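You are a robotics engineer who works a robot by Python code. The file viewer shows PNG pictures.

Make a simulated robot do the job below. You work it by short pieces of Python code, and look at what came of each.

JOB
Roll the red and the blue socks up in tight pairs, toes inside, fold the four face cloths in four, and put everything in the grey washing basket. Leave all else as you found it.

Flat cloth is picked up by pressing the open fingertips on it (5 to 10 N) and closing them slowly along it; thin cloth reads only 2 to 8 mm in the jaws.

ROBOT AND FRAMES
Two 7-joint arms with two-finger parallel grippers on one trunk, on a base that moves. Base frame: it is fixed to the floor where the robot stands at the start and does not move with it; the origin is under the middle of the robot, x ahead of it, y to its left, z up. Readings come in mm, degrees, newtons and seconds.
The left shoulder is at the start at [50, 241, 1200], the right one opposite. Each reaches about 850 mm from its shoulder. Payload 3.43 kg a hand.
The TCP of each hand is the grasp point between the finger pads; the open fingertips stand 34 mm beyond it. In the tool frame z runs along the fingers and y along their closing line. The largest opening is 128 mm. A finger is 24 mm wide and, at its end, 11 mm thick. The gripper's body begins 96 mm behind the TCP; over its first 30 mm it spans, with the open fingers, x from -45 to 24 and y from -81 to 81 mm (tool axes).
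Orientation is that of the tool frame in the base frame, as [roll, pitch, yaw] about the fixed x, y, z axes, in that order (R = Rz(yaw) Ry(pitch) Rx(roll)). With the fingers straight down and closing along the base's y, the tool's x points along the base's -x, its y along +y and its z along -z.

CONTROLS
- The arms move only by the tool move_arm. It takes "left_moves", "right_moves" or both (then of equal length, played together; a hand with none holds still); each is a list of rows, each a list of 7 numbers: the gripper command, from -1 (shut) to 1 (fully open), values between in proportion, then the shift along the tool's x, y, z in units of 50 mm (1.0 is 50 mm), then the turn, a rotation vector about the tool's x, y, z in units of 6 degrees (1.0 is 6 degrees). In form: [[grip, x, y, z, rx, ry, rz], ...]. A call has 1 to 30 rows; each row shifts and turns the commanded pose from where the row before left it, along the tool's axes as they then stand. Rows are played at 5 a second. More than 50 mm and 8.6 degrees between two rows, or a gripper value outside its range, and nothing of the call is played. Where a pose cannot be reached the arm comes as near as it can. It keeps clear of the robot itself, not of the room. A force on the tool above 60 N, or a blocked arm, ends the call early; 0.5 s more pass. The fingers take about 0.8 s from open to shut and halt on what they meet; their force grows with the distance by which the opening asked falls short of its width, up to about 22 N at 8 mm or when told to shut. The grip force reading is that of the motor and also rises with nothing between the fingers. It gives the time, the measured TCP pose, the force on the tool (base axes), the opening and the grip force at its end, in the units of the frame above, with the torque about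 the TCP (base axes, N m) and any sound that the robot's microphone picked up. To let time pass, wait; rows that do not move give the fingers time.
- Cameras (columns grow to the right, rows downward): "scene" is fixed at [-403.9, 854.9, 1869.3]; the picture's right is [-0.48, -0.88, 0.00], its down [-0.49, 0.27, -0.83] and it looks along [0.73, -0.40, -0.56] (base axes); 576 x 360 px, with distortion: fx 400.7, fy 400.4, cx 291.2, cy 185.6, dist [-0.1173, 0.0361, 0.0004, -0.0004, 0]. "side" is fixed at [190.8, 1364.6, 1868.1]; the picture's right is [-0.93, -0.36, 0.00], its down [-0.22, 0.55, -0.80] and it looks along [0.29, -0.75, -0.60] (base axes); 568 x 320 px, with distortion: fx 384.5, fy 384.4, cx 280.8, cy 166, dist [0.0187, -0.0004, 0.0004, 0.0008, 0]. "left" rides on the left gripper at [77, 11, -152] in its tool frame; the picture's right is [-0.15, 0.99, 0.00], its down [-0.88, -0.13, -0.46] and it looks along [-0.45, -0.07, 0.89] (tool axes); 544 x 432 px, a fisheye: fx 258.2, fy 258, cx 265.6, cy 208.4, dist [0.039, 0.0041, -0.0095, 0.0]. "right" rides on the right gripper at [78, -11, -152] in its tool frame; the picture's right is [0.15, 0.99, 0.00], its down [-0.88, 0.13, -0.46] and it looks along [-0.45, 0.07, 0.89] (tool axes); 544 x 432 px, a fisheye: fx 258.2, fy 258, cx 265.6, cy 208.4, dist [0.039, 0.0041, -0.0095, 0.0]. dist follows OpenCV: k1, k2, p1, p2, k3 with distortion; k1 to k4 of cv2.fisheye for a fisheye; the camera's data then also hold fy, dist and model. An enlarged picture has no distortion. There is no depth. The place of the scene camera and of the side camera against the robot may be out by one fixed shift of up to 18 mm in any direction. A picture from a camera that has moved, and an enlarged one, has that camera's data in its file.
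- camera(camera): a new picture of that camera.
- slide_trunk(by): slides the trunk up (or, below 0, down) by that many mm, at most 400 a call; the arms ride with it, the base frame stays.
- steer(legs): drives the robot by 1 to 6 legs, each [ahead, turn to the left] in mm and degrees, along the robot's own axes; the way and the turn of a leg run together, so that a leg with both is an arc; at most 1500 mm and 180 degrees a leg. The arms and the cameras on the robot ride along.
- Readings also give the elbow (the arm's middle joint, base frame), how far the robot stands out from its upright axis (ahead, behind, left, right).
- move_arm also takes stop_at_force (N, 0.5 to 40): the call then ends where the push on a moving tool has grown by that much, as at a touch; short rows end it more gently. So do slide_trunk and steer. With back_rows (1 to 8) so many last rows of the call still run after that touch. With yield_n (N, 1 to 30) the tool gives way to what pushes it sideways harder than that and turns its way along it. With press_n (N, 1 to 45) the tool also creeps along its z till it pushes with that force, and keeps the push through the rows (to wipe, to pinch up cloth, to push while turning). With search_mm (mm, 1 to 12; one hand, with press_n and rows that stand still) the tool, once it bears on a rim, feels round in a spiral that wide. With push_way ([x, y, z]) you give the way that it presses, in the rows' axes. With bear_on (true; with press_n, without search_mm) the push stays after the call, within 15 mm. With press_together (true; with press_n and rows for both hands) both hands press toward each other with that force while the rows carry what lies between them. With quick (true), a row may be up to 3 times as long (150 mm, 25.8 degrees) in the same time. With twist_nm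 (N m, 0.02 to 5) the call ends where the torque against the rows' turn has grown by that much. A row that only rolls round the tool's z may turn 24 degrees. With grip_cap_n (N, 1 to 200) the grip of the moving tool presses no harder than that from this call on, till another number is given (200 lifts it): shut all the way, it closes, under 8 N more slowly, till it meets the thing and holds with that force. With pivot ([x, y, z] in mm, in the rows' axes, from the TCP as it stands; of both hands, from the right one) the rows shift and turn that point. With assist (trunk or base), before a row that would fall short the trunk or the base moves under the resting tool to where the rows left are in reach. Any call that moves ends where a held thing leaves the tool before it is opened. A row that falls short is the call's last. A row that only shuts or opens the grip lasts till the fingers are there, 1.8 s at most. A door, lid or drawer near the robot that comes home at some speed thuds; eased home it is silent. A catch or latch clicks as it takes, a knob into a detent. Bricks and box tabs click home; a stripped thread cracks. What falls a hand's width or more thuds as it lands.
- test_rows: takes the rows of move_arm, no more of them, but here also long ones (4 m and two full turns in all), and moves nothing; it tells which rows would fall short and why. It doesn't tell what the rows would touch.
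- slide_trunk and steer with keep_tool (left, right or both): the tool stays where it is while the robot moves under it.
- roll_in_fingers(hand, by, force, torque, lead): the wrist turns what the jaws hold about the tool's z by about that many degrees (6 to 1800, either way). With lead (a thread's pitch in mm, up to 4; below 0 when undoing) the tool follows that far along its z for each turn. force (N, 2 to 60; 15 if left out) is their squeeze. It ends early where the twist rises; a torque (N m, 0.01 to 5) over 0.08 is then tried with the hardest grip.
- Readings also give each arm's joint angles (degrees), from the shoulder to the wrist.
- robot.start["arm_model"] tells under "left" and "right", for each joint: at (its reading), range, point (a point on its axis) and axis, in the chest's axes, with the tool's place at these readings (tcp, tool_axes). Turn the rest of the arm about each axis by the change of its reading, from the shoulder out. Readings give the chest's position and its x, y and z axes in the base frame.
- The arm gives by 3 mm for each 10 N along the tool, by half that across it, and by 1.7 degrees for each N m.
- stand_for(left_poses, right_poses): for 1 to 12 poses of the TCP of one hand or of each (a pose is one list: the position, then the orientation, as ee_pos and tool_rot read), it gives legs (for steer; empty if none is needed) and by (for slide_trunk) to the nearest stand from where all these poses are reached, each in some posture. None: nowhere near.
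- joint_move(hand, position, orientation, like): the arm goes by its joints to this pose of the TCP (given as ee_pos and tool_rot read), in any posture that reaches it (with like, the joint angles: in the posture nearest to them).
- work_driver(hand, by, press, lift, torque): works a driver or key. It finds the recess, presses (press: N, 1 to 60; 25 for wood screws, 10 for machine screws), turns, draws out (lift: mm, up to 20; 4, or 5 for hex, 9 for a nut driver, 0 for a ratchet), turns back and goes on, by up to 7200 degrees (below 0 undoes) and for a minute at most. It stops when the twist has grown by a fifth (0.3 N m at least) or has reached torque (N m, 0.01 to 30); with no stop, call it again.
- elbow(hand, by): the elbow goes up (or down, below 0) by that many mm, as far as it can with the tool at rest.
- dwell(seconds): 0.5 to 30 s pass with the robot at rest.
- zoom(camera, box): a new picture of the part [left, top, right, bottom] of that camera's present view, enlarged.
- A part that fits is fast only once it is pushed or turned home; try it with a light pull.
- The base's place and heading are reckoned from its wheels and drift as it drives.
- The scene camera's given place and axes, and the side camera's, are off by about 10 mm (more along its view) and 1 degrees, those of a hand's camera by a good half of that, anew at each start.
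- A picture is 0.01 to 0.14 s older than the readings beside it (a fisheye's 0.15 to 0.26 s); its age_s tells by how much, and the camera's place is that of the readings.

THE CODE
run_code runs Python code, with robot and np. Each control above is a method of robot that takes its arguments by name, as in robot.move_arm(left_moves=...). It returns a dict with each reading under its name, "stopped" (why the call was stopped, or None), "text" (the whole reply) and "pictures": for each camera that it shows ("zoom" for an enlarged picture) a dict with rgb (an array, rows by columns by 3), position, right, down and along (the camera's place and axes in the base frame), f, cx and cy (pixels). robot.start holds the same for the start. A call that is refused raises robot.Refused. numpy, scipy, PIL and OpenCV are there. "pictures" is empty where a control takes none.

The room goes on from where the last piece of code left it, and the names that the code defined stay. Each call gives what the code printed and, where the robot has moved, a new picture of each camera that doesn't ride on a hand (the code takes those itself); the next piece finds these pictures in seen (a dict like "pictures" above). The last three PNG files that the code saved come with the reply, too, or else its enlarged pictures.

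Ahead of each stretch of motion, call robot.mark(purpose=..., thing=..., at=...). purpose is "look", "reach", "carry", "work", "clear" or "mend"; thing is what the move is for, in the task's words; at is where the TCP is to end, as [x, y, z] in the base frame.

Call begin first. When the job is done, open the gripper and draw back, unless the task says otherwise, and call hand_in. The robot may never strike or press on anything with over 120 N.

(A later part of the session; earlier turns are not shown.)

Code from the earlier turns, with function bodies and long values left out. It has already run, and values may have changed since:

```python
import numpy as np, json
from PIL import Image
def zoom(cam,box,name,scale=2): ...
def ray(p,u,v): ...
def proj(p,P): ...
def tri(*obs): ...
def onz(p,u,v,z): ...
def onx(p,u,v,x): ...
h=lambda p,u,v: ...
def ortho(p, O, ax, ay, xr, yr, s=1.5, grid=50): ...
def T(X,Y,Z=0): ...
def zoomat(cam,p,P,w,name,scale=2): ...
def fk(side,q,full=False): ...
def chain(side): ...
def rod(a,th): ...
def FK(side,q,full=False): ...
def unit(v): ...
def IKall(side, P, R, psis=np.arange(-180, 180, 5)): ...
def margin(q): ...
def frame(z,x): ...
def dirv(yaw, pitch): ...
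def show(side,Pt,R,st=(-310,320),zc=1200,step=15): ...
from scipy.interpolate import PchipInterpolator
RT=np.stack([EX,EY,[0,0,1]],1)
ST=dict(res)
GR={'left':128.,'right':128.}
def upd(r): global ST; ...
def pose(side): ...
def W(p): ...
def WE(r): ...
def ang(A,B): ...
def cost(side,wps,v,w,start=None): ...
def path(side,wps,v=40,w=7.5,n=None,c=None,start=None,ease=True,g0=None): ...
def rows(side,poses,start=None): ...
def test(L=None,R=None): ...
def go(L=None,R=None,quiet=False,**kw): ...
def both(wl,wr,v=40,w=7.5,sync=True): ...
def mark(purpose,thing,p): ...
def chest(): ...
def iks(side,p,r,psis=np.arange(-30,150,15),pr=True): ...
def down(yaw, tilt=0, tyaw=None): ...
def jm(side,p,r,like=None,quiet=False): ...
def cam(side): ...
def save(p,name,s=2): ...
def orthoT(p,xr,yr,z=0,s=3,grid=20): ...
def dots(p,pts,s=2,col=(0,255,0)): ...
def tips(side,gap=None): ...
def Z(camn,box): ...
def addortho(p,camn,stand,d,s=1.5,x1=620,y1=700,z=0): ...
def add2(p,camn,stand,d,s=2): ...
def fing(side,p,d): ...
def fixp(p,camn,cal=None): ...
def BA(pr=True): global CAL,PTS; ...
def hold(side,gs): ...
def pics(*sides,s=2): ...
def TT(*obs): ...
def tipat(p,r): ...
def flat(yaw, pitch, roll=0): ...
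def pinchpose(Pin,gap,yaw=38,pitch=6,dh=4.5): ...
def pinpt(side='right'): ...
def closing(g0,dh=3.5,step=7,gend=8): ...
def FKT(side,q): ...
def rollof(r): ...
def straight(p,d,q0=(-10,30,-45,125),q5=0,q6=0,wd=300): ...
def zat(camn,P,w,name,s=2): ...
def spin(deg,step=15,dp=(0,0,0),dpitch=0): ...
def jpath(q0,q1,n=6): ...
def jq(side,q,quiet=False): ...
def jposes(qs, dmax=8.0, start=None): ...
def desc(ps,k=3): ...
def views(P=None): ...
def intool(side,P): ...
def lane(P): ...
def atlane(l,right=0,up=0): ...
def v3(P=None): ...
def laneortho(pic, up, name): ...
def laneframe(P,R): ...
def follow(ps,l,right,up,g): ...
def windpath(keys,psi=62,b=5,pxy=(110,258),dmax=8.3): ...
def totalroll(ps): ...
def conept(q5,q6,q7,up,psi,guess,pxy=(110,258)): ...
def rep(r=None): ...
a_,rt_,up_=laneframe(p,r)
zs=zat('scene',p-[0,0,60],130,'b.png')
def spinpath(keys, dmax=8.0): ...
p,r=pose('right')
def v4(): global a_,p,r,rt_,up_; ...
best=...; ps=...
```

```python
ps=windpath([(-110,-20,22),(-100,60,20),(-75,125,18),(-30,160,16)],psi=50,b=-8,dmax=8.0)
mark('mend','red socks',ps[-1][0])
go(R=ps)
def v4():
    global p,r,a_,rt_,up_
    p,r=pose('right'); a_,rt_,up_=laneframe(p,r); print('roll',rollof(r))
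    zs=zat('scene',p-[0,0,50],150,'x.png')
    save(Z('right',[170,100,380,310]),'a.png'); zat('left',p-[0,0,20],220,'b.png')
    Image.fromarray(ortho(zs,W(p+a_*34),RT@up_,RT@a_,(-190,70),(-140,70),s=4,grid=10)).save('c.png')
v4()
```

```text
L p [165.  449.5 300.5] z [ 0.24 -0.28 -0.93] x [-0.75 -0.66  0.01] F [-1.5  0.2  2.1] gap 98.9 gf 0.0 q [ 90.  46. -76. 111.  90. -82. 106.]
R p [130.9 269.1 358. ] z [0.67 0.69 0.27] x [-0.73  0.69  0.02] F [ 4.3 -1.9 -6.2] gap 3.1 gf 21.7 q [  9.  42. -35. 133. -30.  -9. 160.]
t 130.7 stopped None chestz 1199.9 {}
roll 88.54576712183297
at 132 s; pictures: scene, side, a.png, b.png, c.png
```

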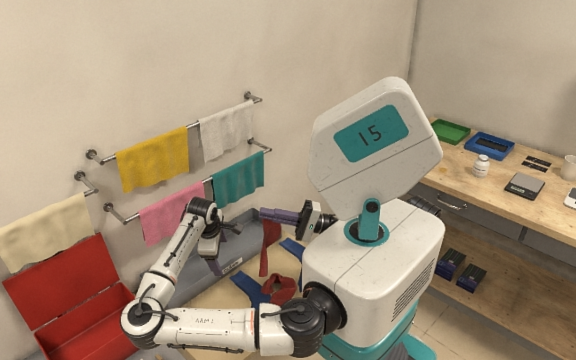

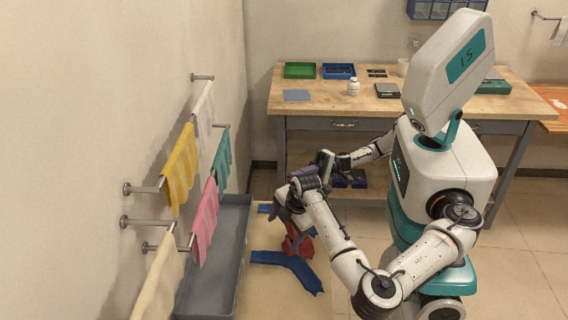

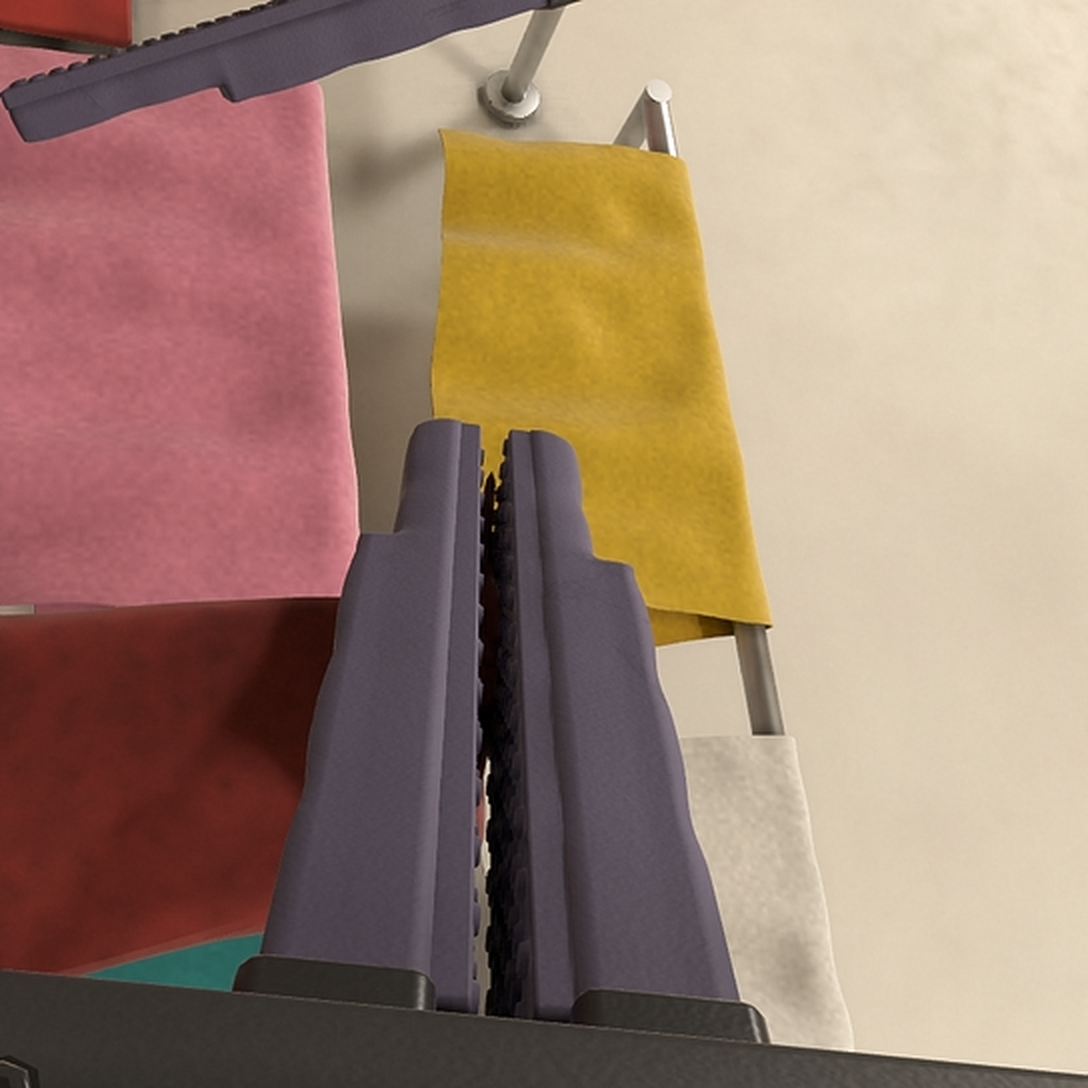

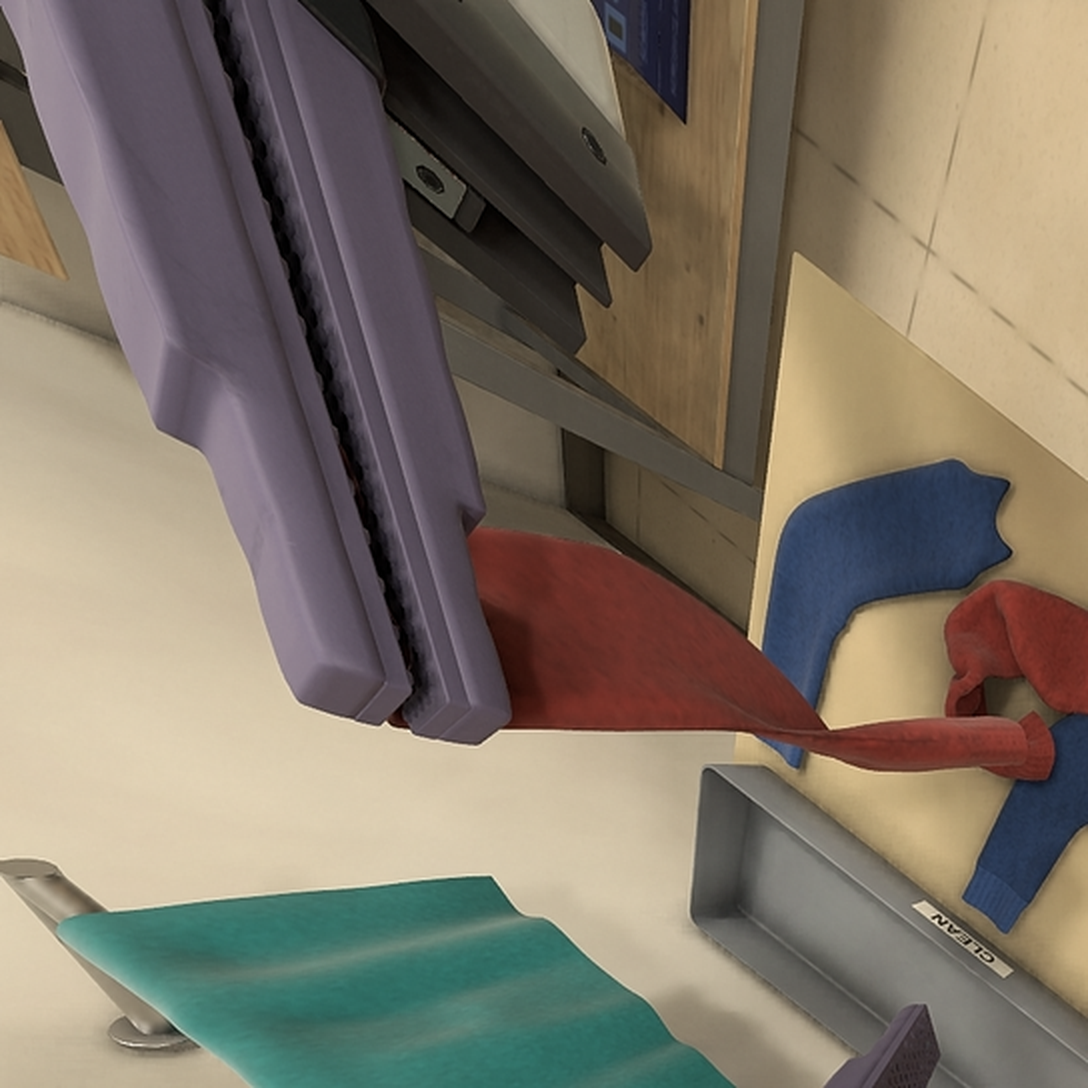

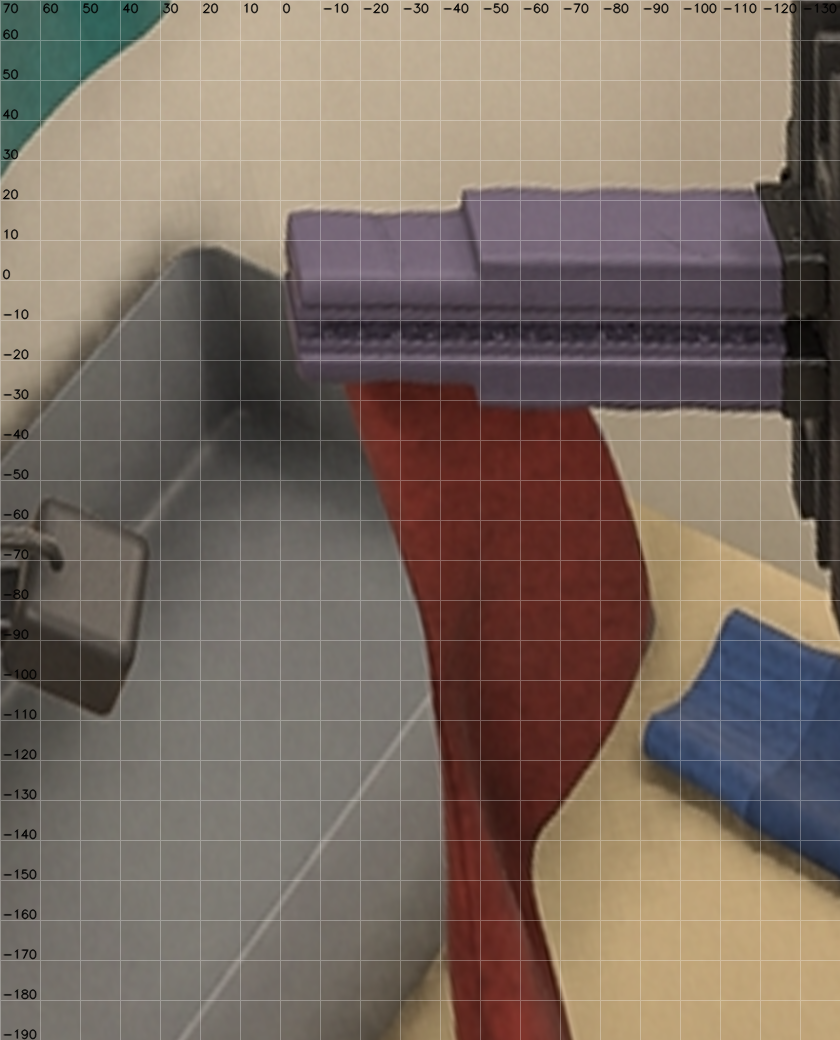

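```python
zl=zat('left',[130,280,10],150,'a.png')
zs=zat('scene',[130,280,10],110,'b.png')
Image.fromarray(orthoT(zl,(-10,320),(100,450),z=8,s=3)).save('c.png')
```

```text
at 133 s; pictures: a.png, b.png, c.png
```

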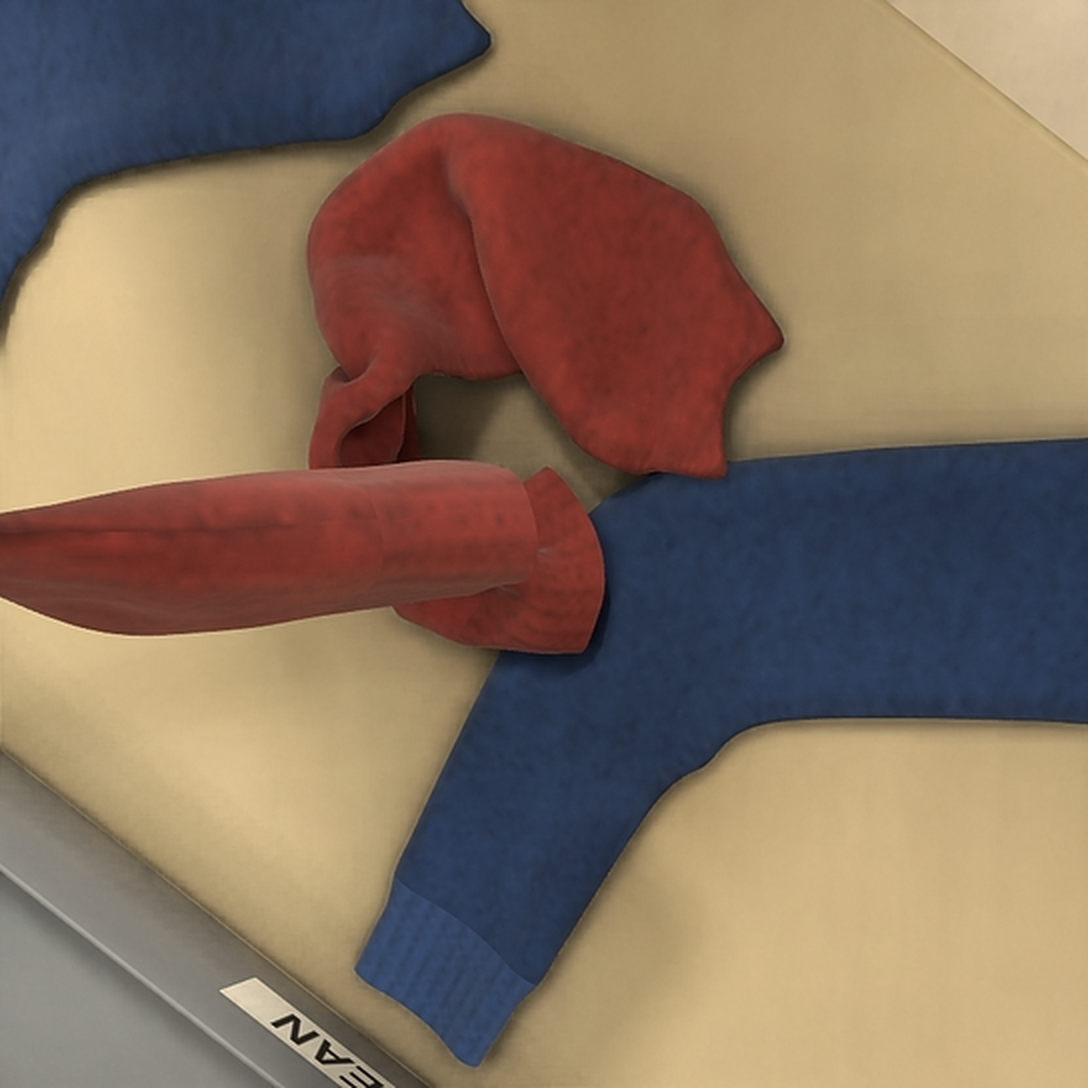

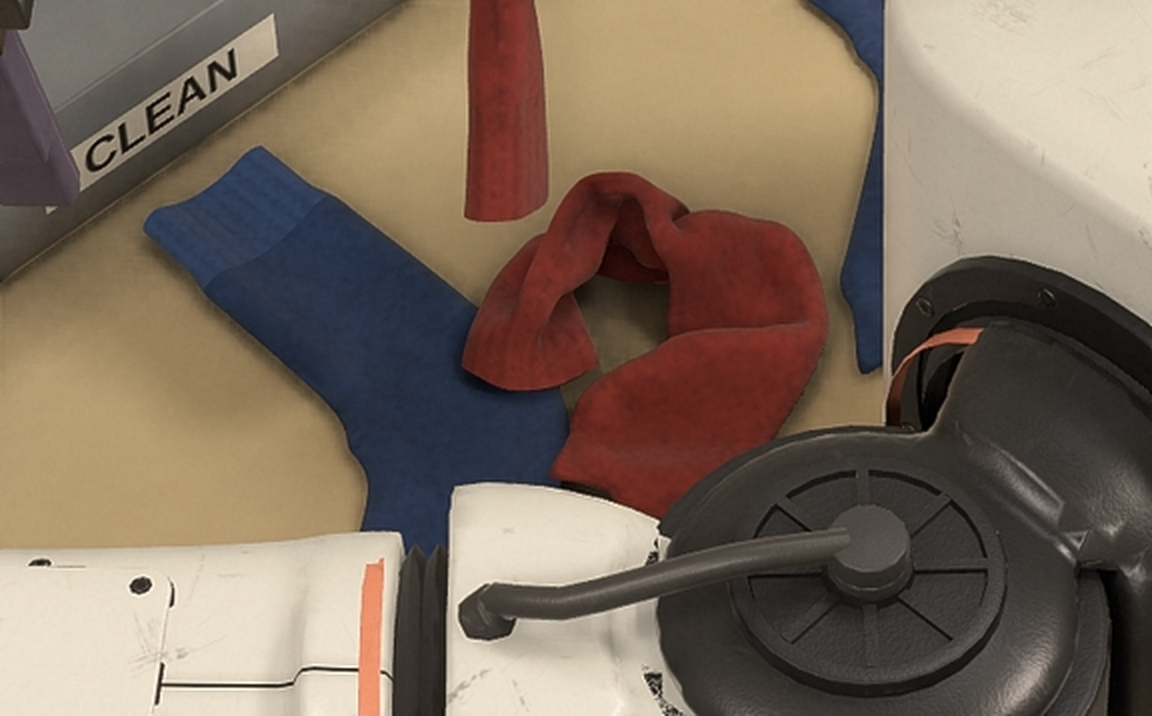

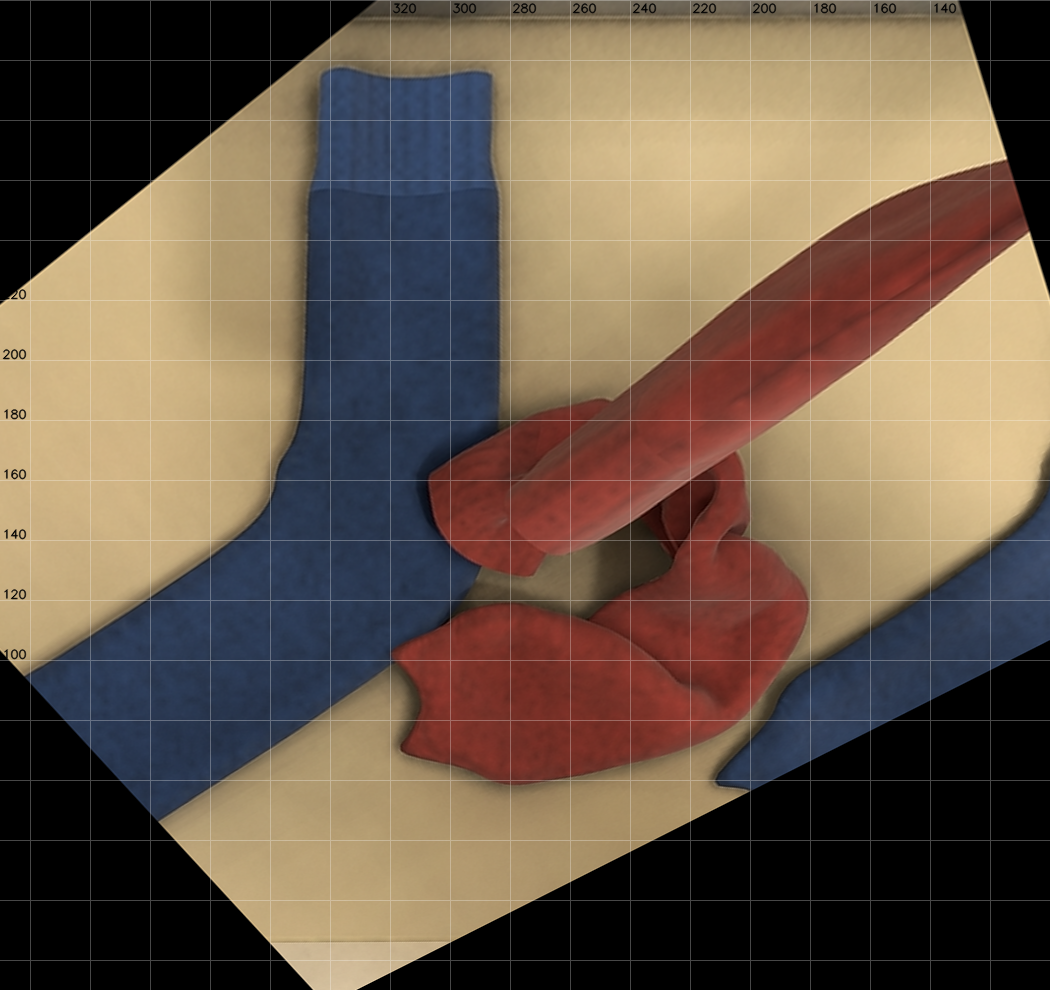

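```python
pt=np.array([255,155,300.]); rt=flat(42,2,0)
so=iks('right',pt,rt,[30,45,60,75,90])
q0=np.array(ST['right_joint angles'])
for ps_,q1,E in so:
    if q1[4]+q1[6]>100:
        for mid in ([0.3,30,-4,158],[0.3,40,5,150]):
            qm=q0*(1-mid[0])+q1*mid[0]; qm[4:]=mid[1:]
            ps=jposes([q0,qm,q1]); Pz=np.array([x[0] for x in ps])
            print(ps_,q1.round(),len(ps),Pz.min(0).round(),Pz.max(0).round(),robot.test_rows(right_moves=rows('right',ps))['text'][:100])
```

```text
right [255. 155. 300.]
    30 [ 12.  31.  -6. 112.  77. -37. 144.] elb [-184.  -80.  186.] m 28
    30 [  12.   31.   -6.  112. -103.   37.  -36.] elb [-184.  -80.  186.] m 32
    45 [ 15.  43. -17. 112.  81. -24. 149.] elb [-180. -130.  225.] m 23
    45 [ 15.  43. -17. 112. -99.  24. -31.] elb [-180. -130.  225.] m 32
    60 [ 22.  54. -31. 112.  83. -12. 154.] elb [-169. -168.  274.] m 18
    60 [ 22.  54. -31. 112. -97.  12. -26.] elb [-169. -168.  274.] m 32
    75 [ 38.  63. -53. 112. -57.  -1. -57.] elb [-152. -193.  330.] m 32
    75 [ 38.  63. -53. 112. 123.   1. 123.] elb [-152. -193.  330.] m 32
    90 [ 66.  67. -87. 112. -83. -13. -23.] elb [-130. -202.  389.] m 32
    90 [ 66.  67. -87. 112.  97.  13. 157.] elb [-130. -202.  389.] m 15
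30 [ 12.  31.  -6. 112.  77. -37. 144.] 12 [127. 155. 300.] [255. 274. 371.] every row is in reach
30 [ 12.  31.  -6. 112.  77. -37. 144.] 13 [109. 155. 300.] [255. 283. 403.] every row is in reach
45 [ 15.  43. -17. 112.  81. -24. 149.] 12 [127. 155. 300.] [255. 275. 356.] every row is in reach
45 [ 15.  43. -17. 112.  81. -24. 149.] 13 [108. 155. 300.] [255. 284. 386.] every row is in reach
60 [ 22.  54. -31. 112.  83. -12. 154.] 12 [128. 155. 300.] [255. 275. 355.] every row is in reach
60 [ 22.  54. -31. 112.  83. -12. 154.] 13 [108. 155. 300.] [255. 285. 373.] every row is in reach
75 [ 38.  63. -53. 112. 123.   1. 123.] 13 [132. 155. 300.] [255. 278. 350.] every row is in reach
75 [ 38.  63. -53. 112. 123.   1. 123.] 13 [115. 155. 300.] [255. 286. 360.] every row is in reach
90 [ 66.  67. -87. 112.  97.  13. 157.] 14 [125. 155. 292.] [255. 305. 350.] every row is in reach
90 [ 66.  67. -87. 112.  97.  13. 157.] 14 [108. 155. 300.] [255. 306. 356.] every row is in reach
at 133 s; pictures: scene, side
```

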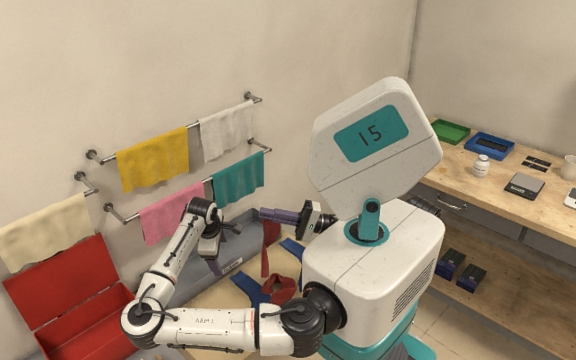

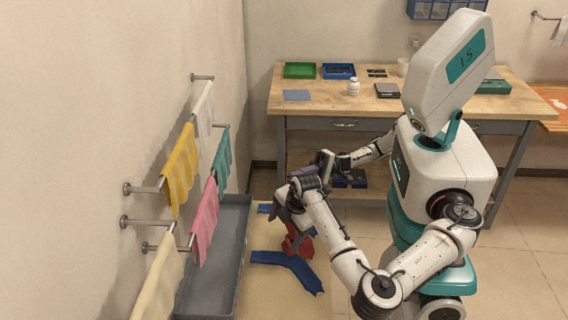

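```python
q1=[x[1] for x in so if x[0]==60 and x[1][4]>0][0]; qm=q0*.7+q1*.3; qm[4:]=[30,-4,158]
Rp_=jposes([q0,qm,q1])
pB=np.array([88,279,47.])
Lp=path('left',[([135,400,200],down(25,12,-60),60),(pB+[4,14,55],down(0),36),(pB,down(0),36)],c=np.array([9,6,4.]),n=20)
Rp_=Rp_+[Rp_[-1]]*(len(Lp)-len(Rp_))
test(L=Lp,R=Rp_)
mark('mend','red socks',pB)
go(L=Lp,R=Rp_)
save(Z('left',[170,80,370,280]),'a.png'); zat('scene',[180,220,130],170,'b.png');
```

```text
test 20 rows: every row is in reach
L p [ 88.  278.   47.9] z [-0. -0. -1.] x [-1. -0.  0.] F [ 1.1 -0.1  2.4] gap 35.0 gf 0.1 q [  73.    5. -100.   85.   74.  -78.   83.]
R p [255.  155.4 300.1] z [ 0.75  0.67 -0.03] x [0.02 0.02 1.  ] F [ 3.6  0.  -2.7] gap 3.1 gf 22.1 q [ 18.  50. -25. 112.  82. -16. 152.]
t 137.7 stopped None chestz 1201.0 {}
at 138 s; pictures: scene, side, a.png, b.png
```

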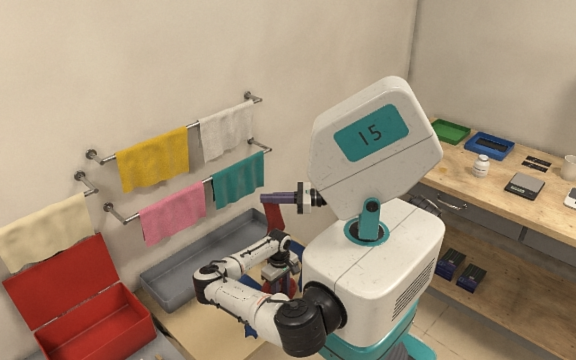

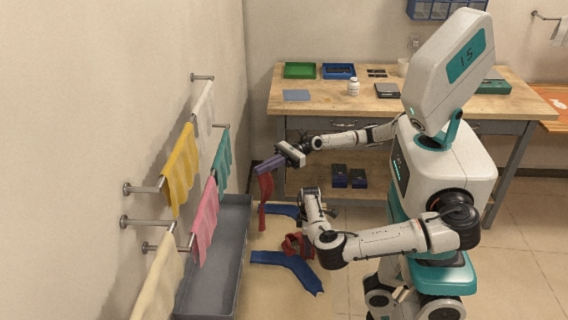

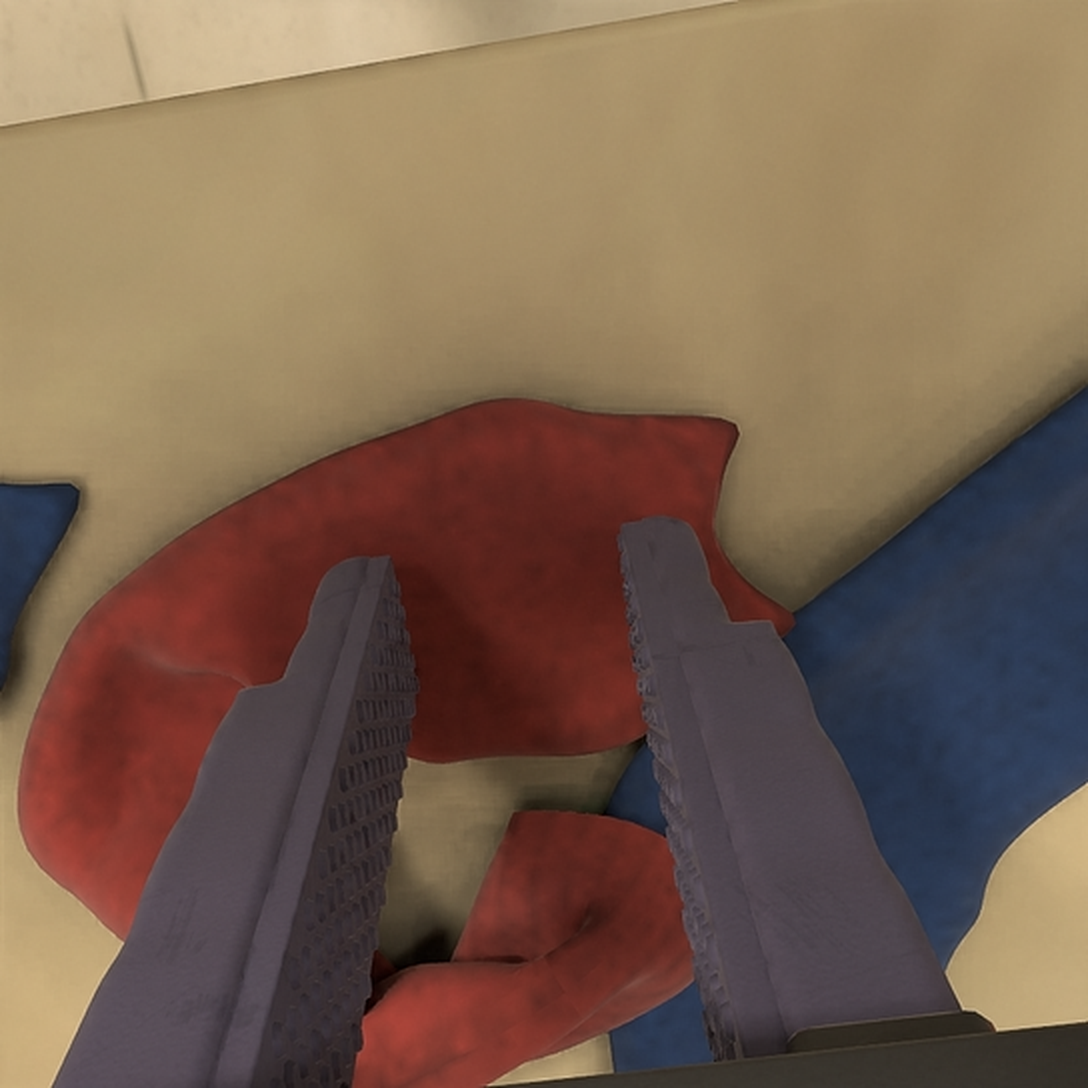

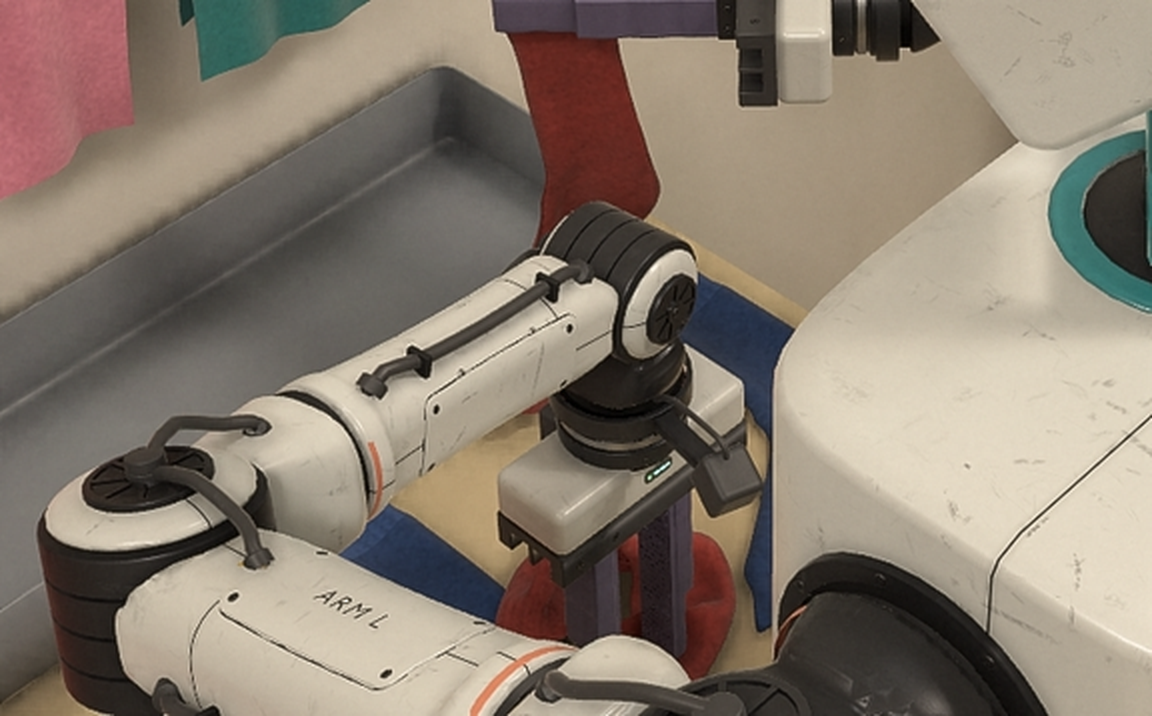

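```python
p,r=pose('left')
tg=np.array([50,309,p[2]-4])
Lp=[(p-[0,0,4],r,36)]*4+path('left',[(tg,down(33),36)],v=7,w=5,start=(p-[0,0,4],r),g0=36)
mark('mend','red socks',tg)
go(L=Lp,press_n=4)
save(Z('left',[130,50,400,300]),'a.png')
```

```text
L p [ 50.1 308.9  41.9] z [ 0. -0. -1.] x [-0.84 -0.55 -0.  ] F [ 1.9 -0.7  2.8] gap 35.0 gf 0.2 q [ 69.  12. -98.  98.  67. -81. 122.]
R p [255.  155.4 300.1] z [ 0.75  0.67 -0.03] x [0.02 0.02 1.  ] F [ 2.6 -0.6 -2.9] gap 3.1 gf 22.1 q [ 18.  50. -25. 112.  82. -16. 152.]
t 141.4 stopped None chestz 1201.0 {}
at 142 s; pictures: scene, side, a.png
```

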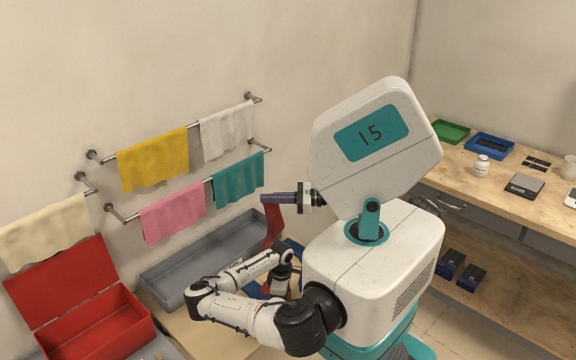

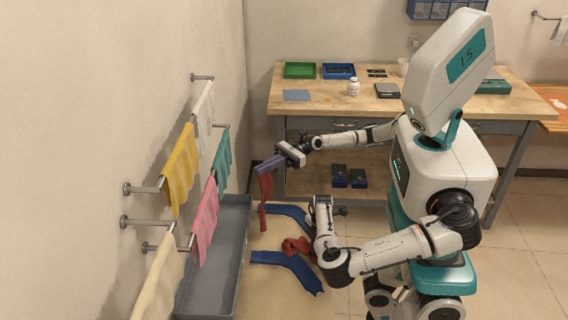

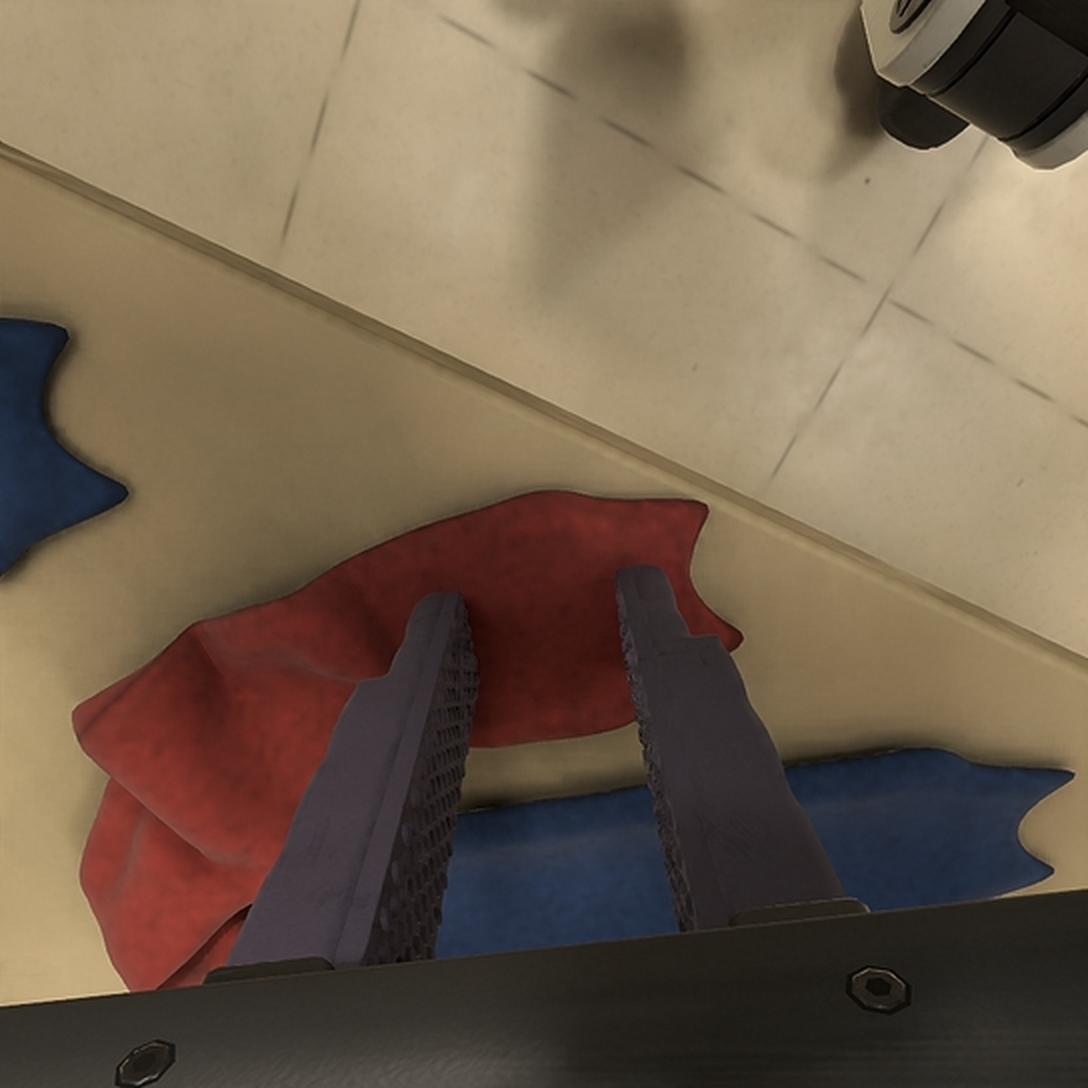

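```python
p,r=pose('left')
mark('clear','red socks',[135,480,290])
Lp=path('left',[(p+[0,0,45],r,36),([95,400,190],down(34,12,-58),70),([135,480,290],down(35,25,-58),96)],v=40)
go(L=Lp)
zl=zat('left',[100,270,10],170,'a.png')
Image.fromarray(orthoT(zl,(-10,320),(100,450),z=8,s=3)).save('b.png')
zs=zat('scene',[255,155,150],150,'c.png')
```

```text
L p [135.6 480.1 288.8] z [ 0.22 -0.36 -0.91] x [-0.82 -0.57  0.02] F [-2.   0.2  0.1] gap 95.9 gf 0.0 q [ 84.  57. -72. 118.  93. -78.  95.]
R p [255.  155.4 300.3] z [ 0.75  0.67 -0.03] x [0.02 0.02 1.  ] F [ 3.4 -0.3 -5.1] gap 3.1 gf 21.9 q [ 18.  50. -25. 112.  82. -16. 153.]
t 144.0 stopped None chestz 1199.7 {}
at 144 s; pictures: scene, side, a.png, b.png, c.png
```

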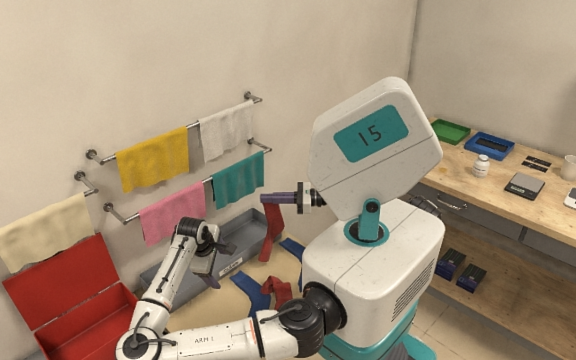

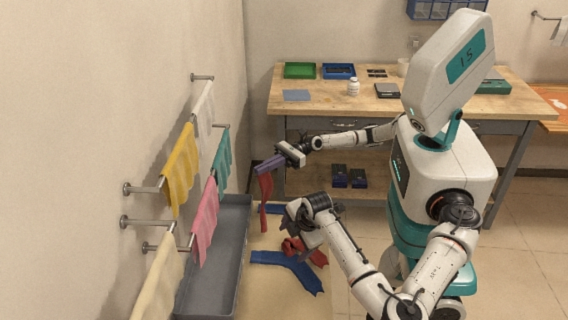

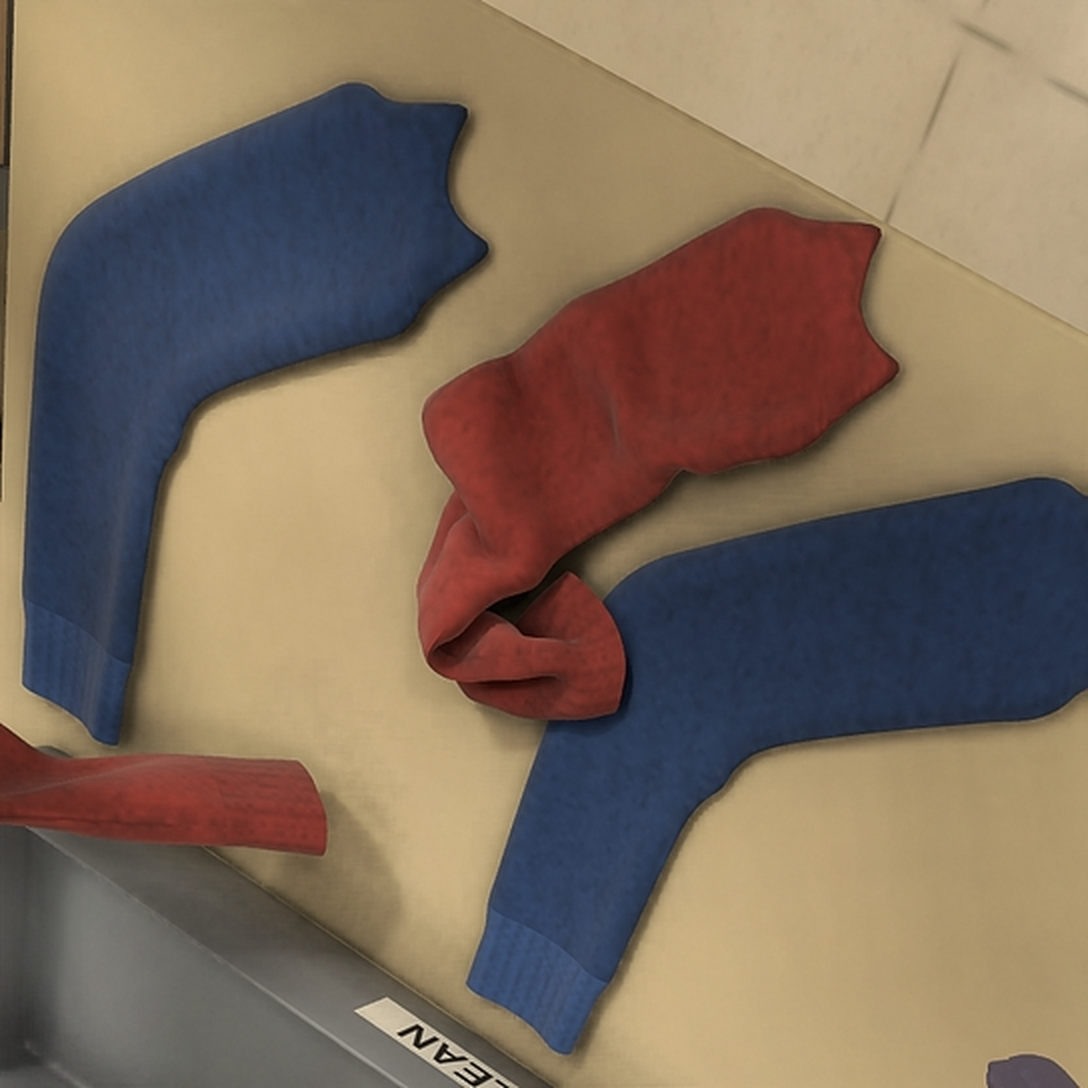

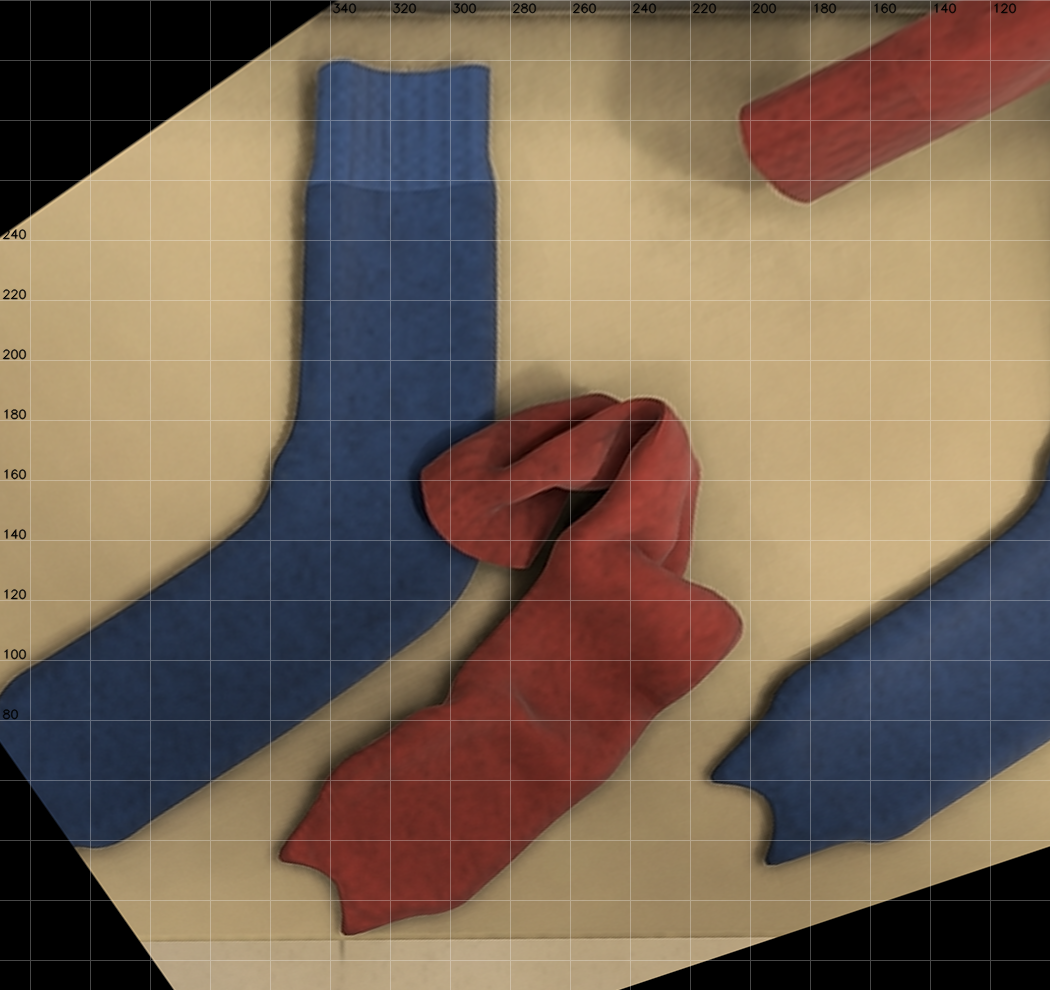

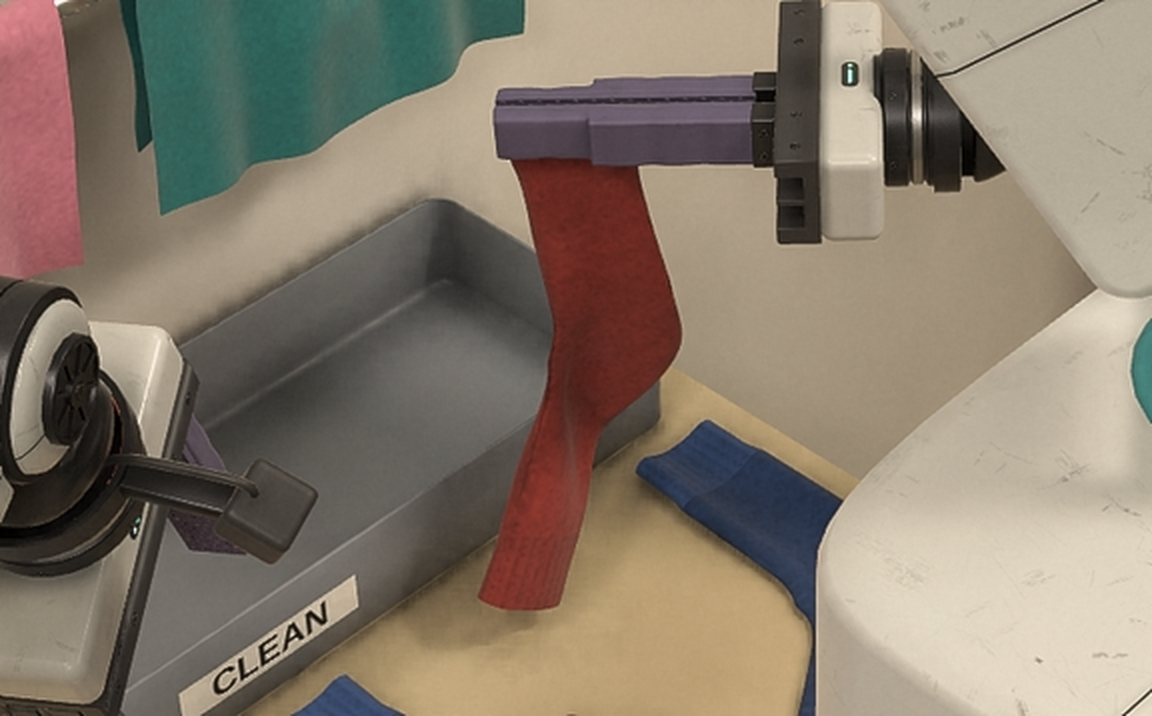

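```python
zs=zat('scene',(130,300,100),260,'a.png'); zd=zat('side',(130,300,80),220,'b.png'); pl=fixp(cam('left'),'left'); save(pl,'c.png')
print(pose('right'),pose('left')); print({k:v for k,v in ST.items() if 'force' in k or 'gap' in k})
```

```text
(array([255.01, 155.38, 300.3 ]), array([[ 0.02,  0.67,  0.75],
       [ 0.02, -0.75,  0.67],
       [ 1.  ,  0.  , -0.03]])) (array([135.57, 480.14, 288.8 ]), array([[-0.82, -0.52,  0.22],
       [-0.57,  0.74, -0.36],
       [ 0.02, -0.42, -0.91]]))
{'left_ft_force': [-2.0, -0.4, 0.1], 'left_finger_gap': 95.9, 'left_gripper_force': 0.0, 'right_ft_force': [3.3, 0.7, -5.1], 'right_finger_gap': 3.1, 'right_gripper_force': 21.9, 'left_mean force': [-3.25, -6.56, 0.41], 'right_mean force': [7.05, 5.72, -5.4]}
at 144 s; pictures: a.png, b.png, c.png
```

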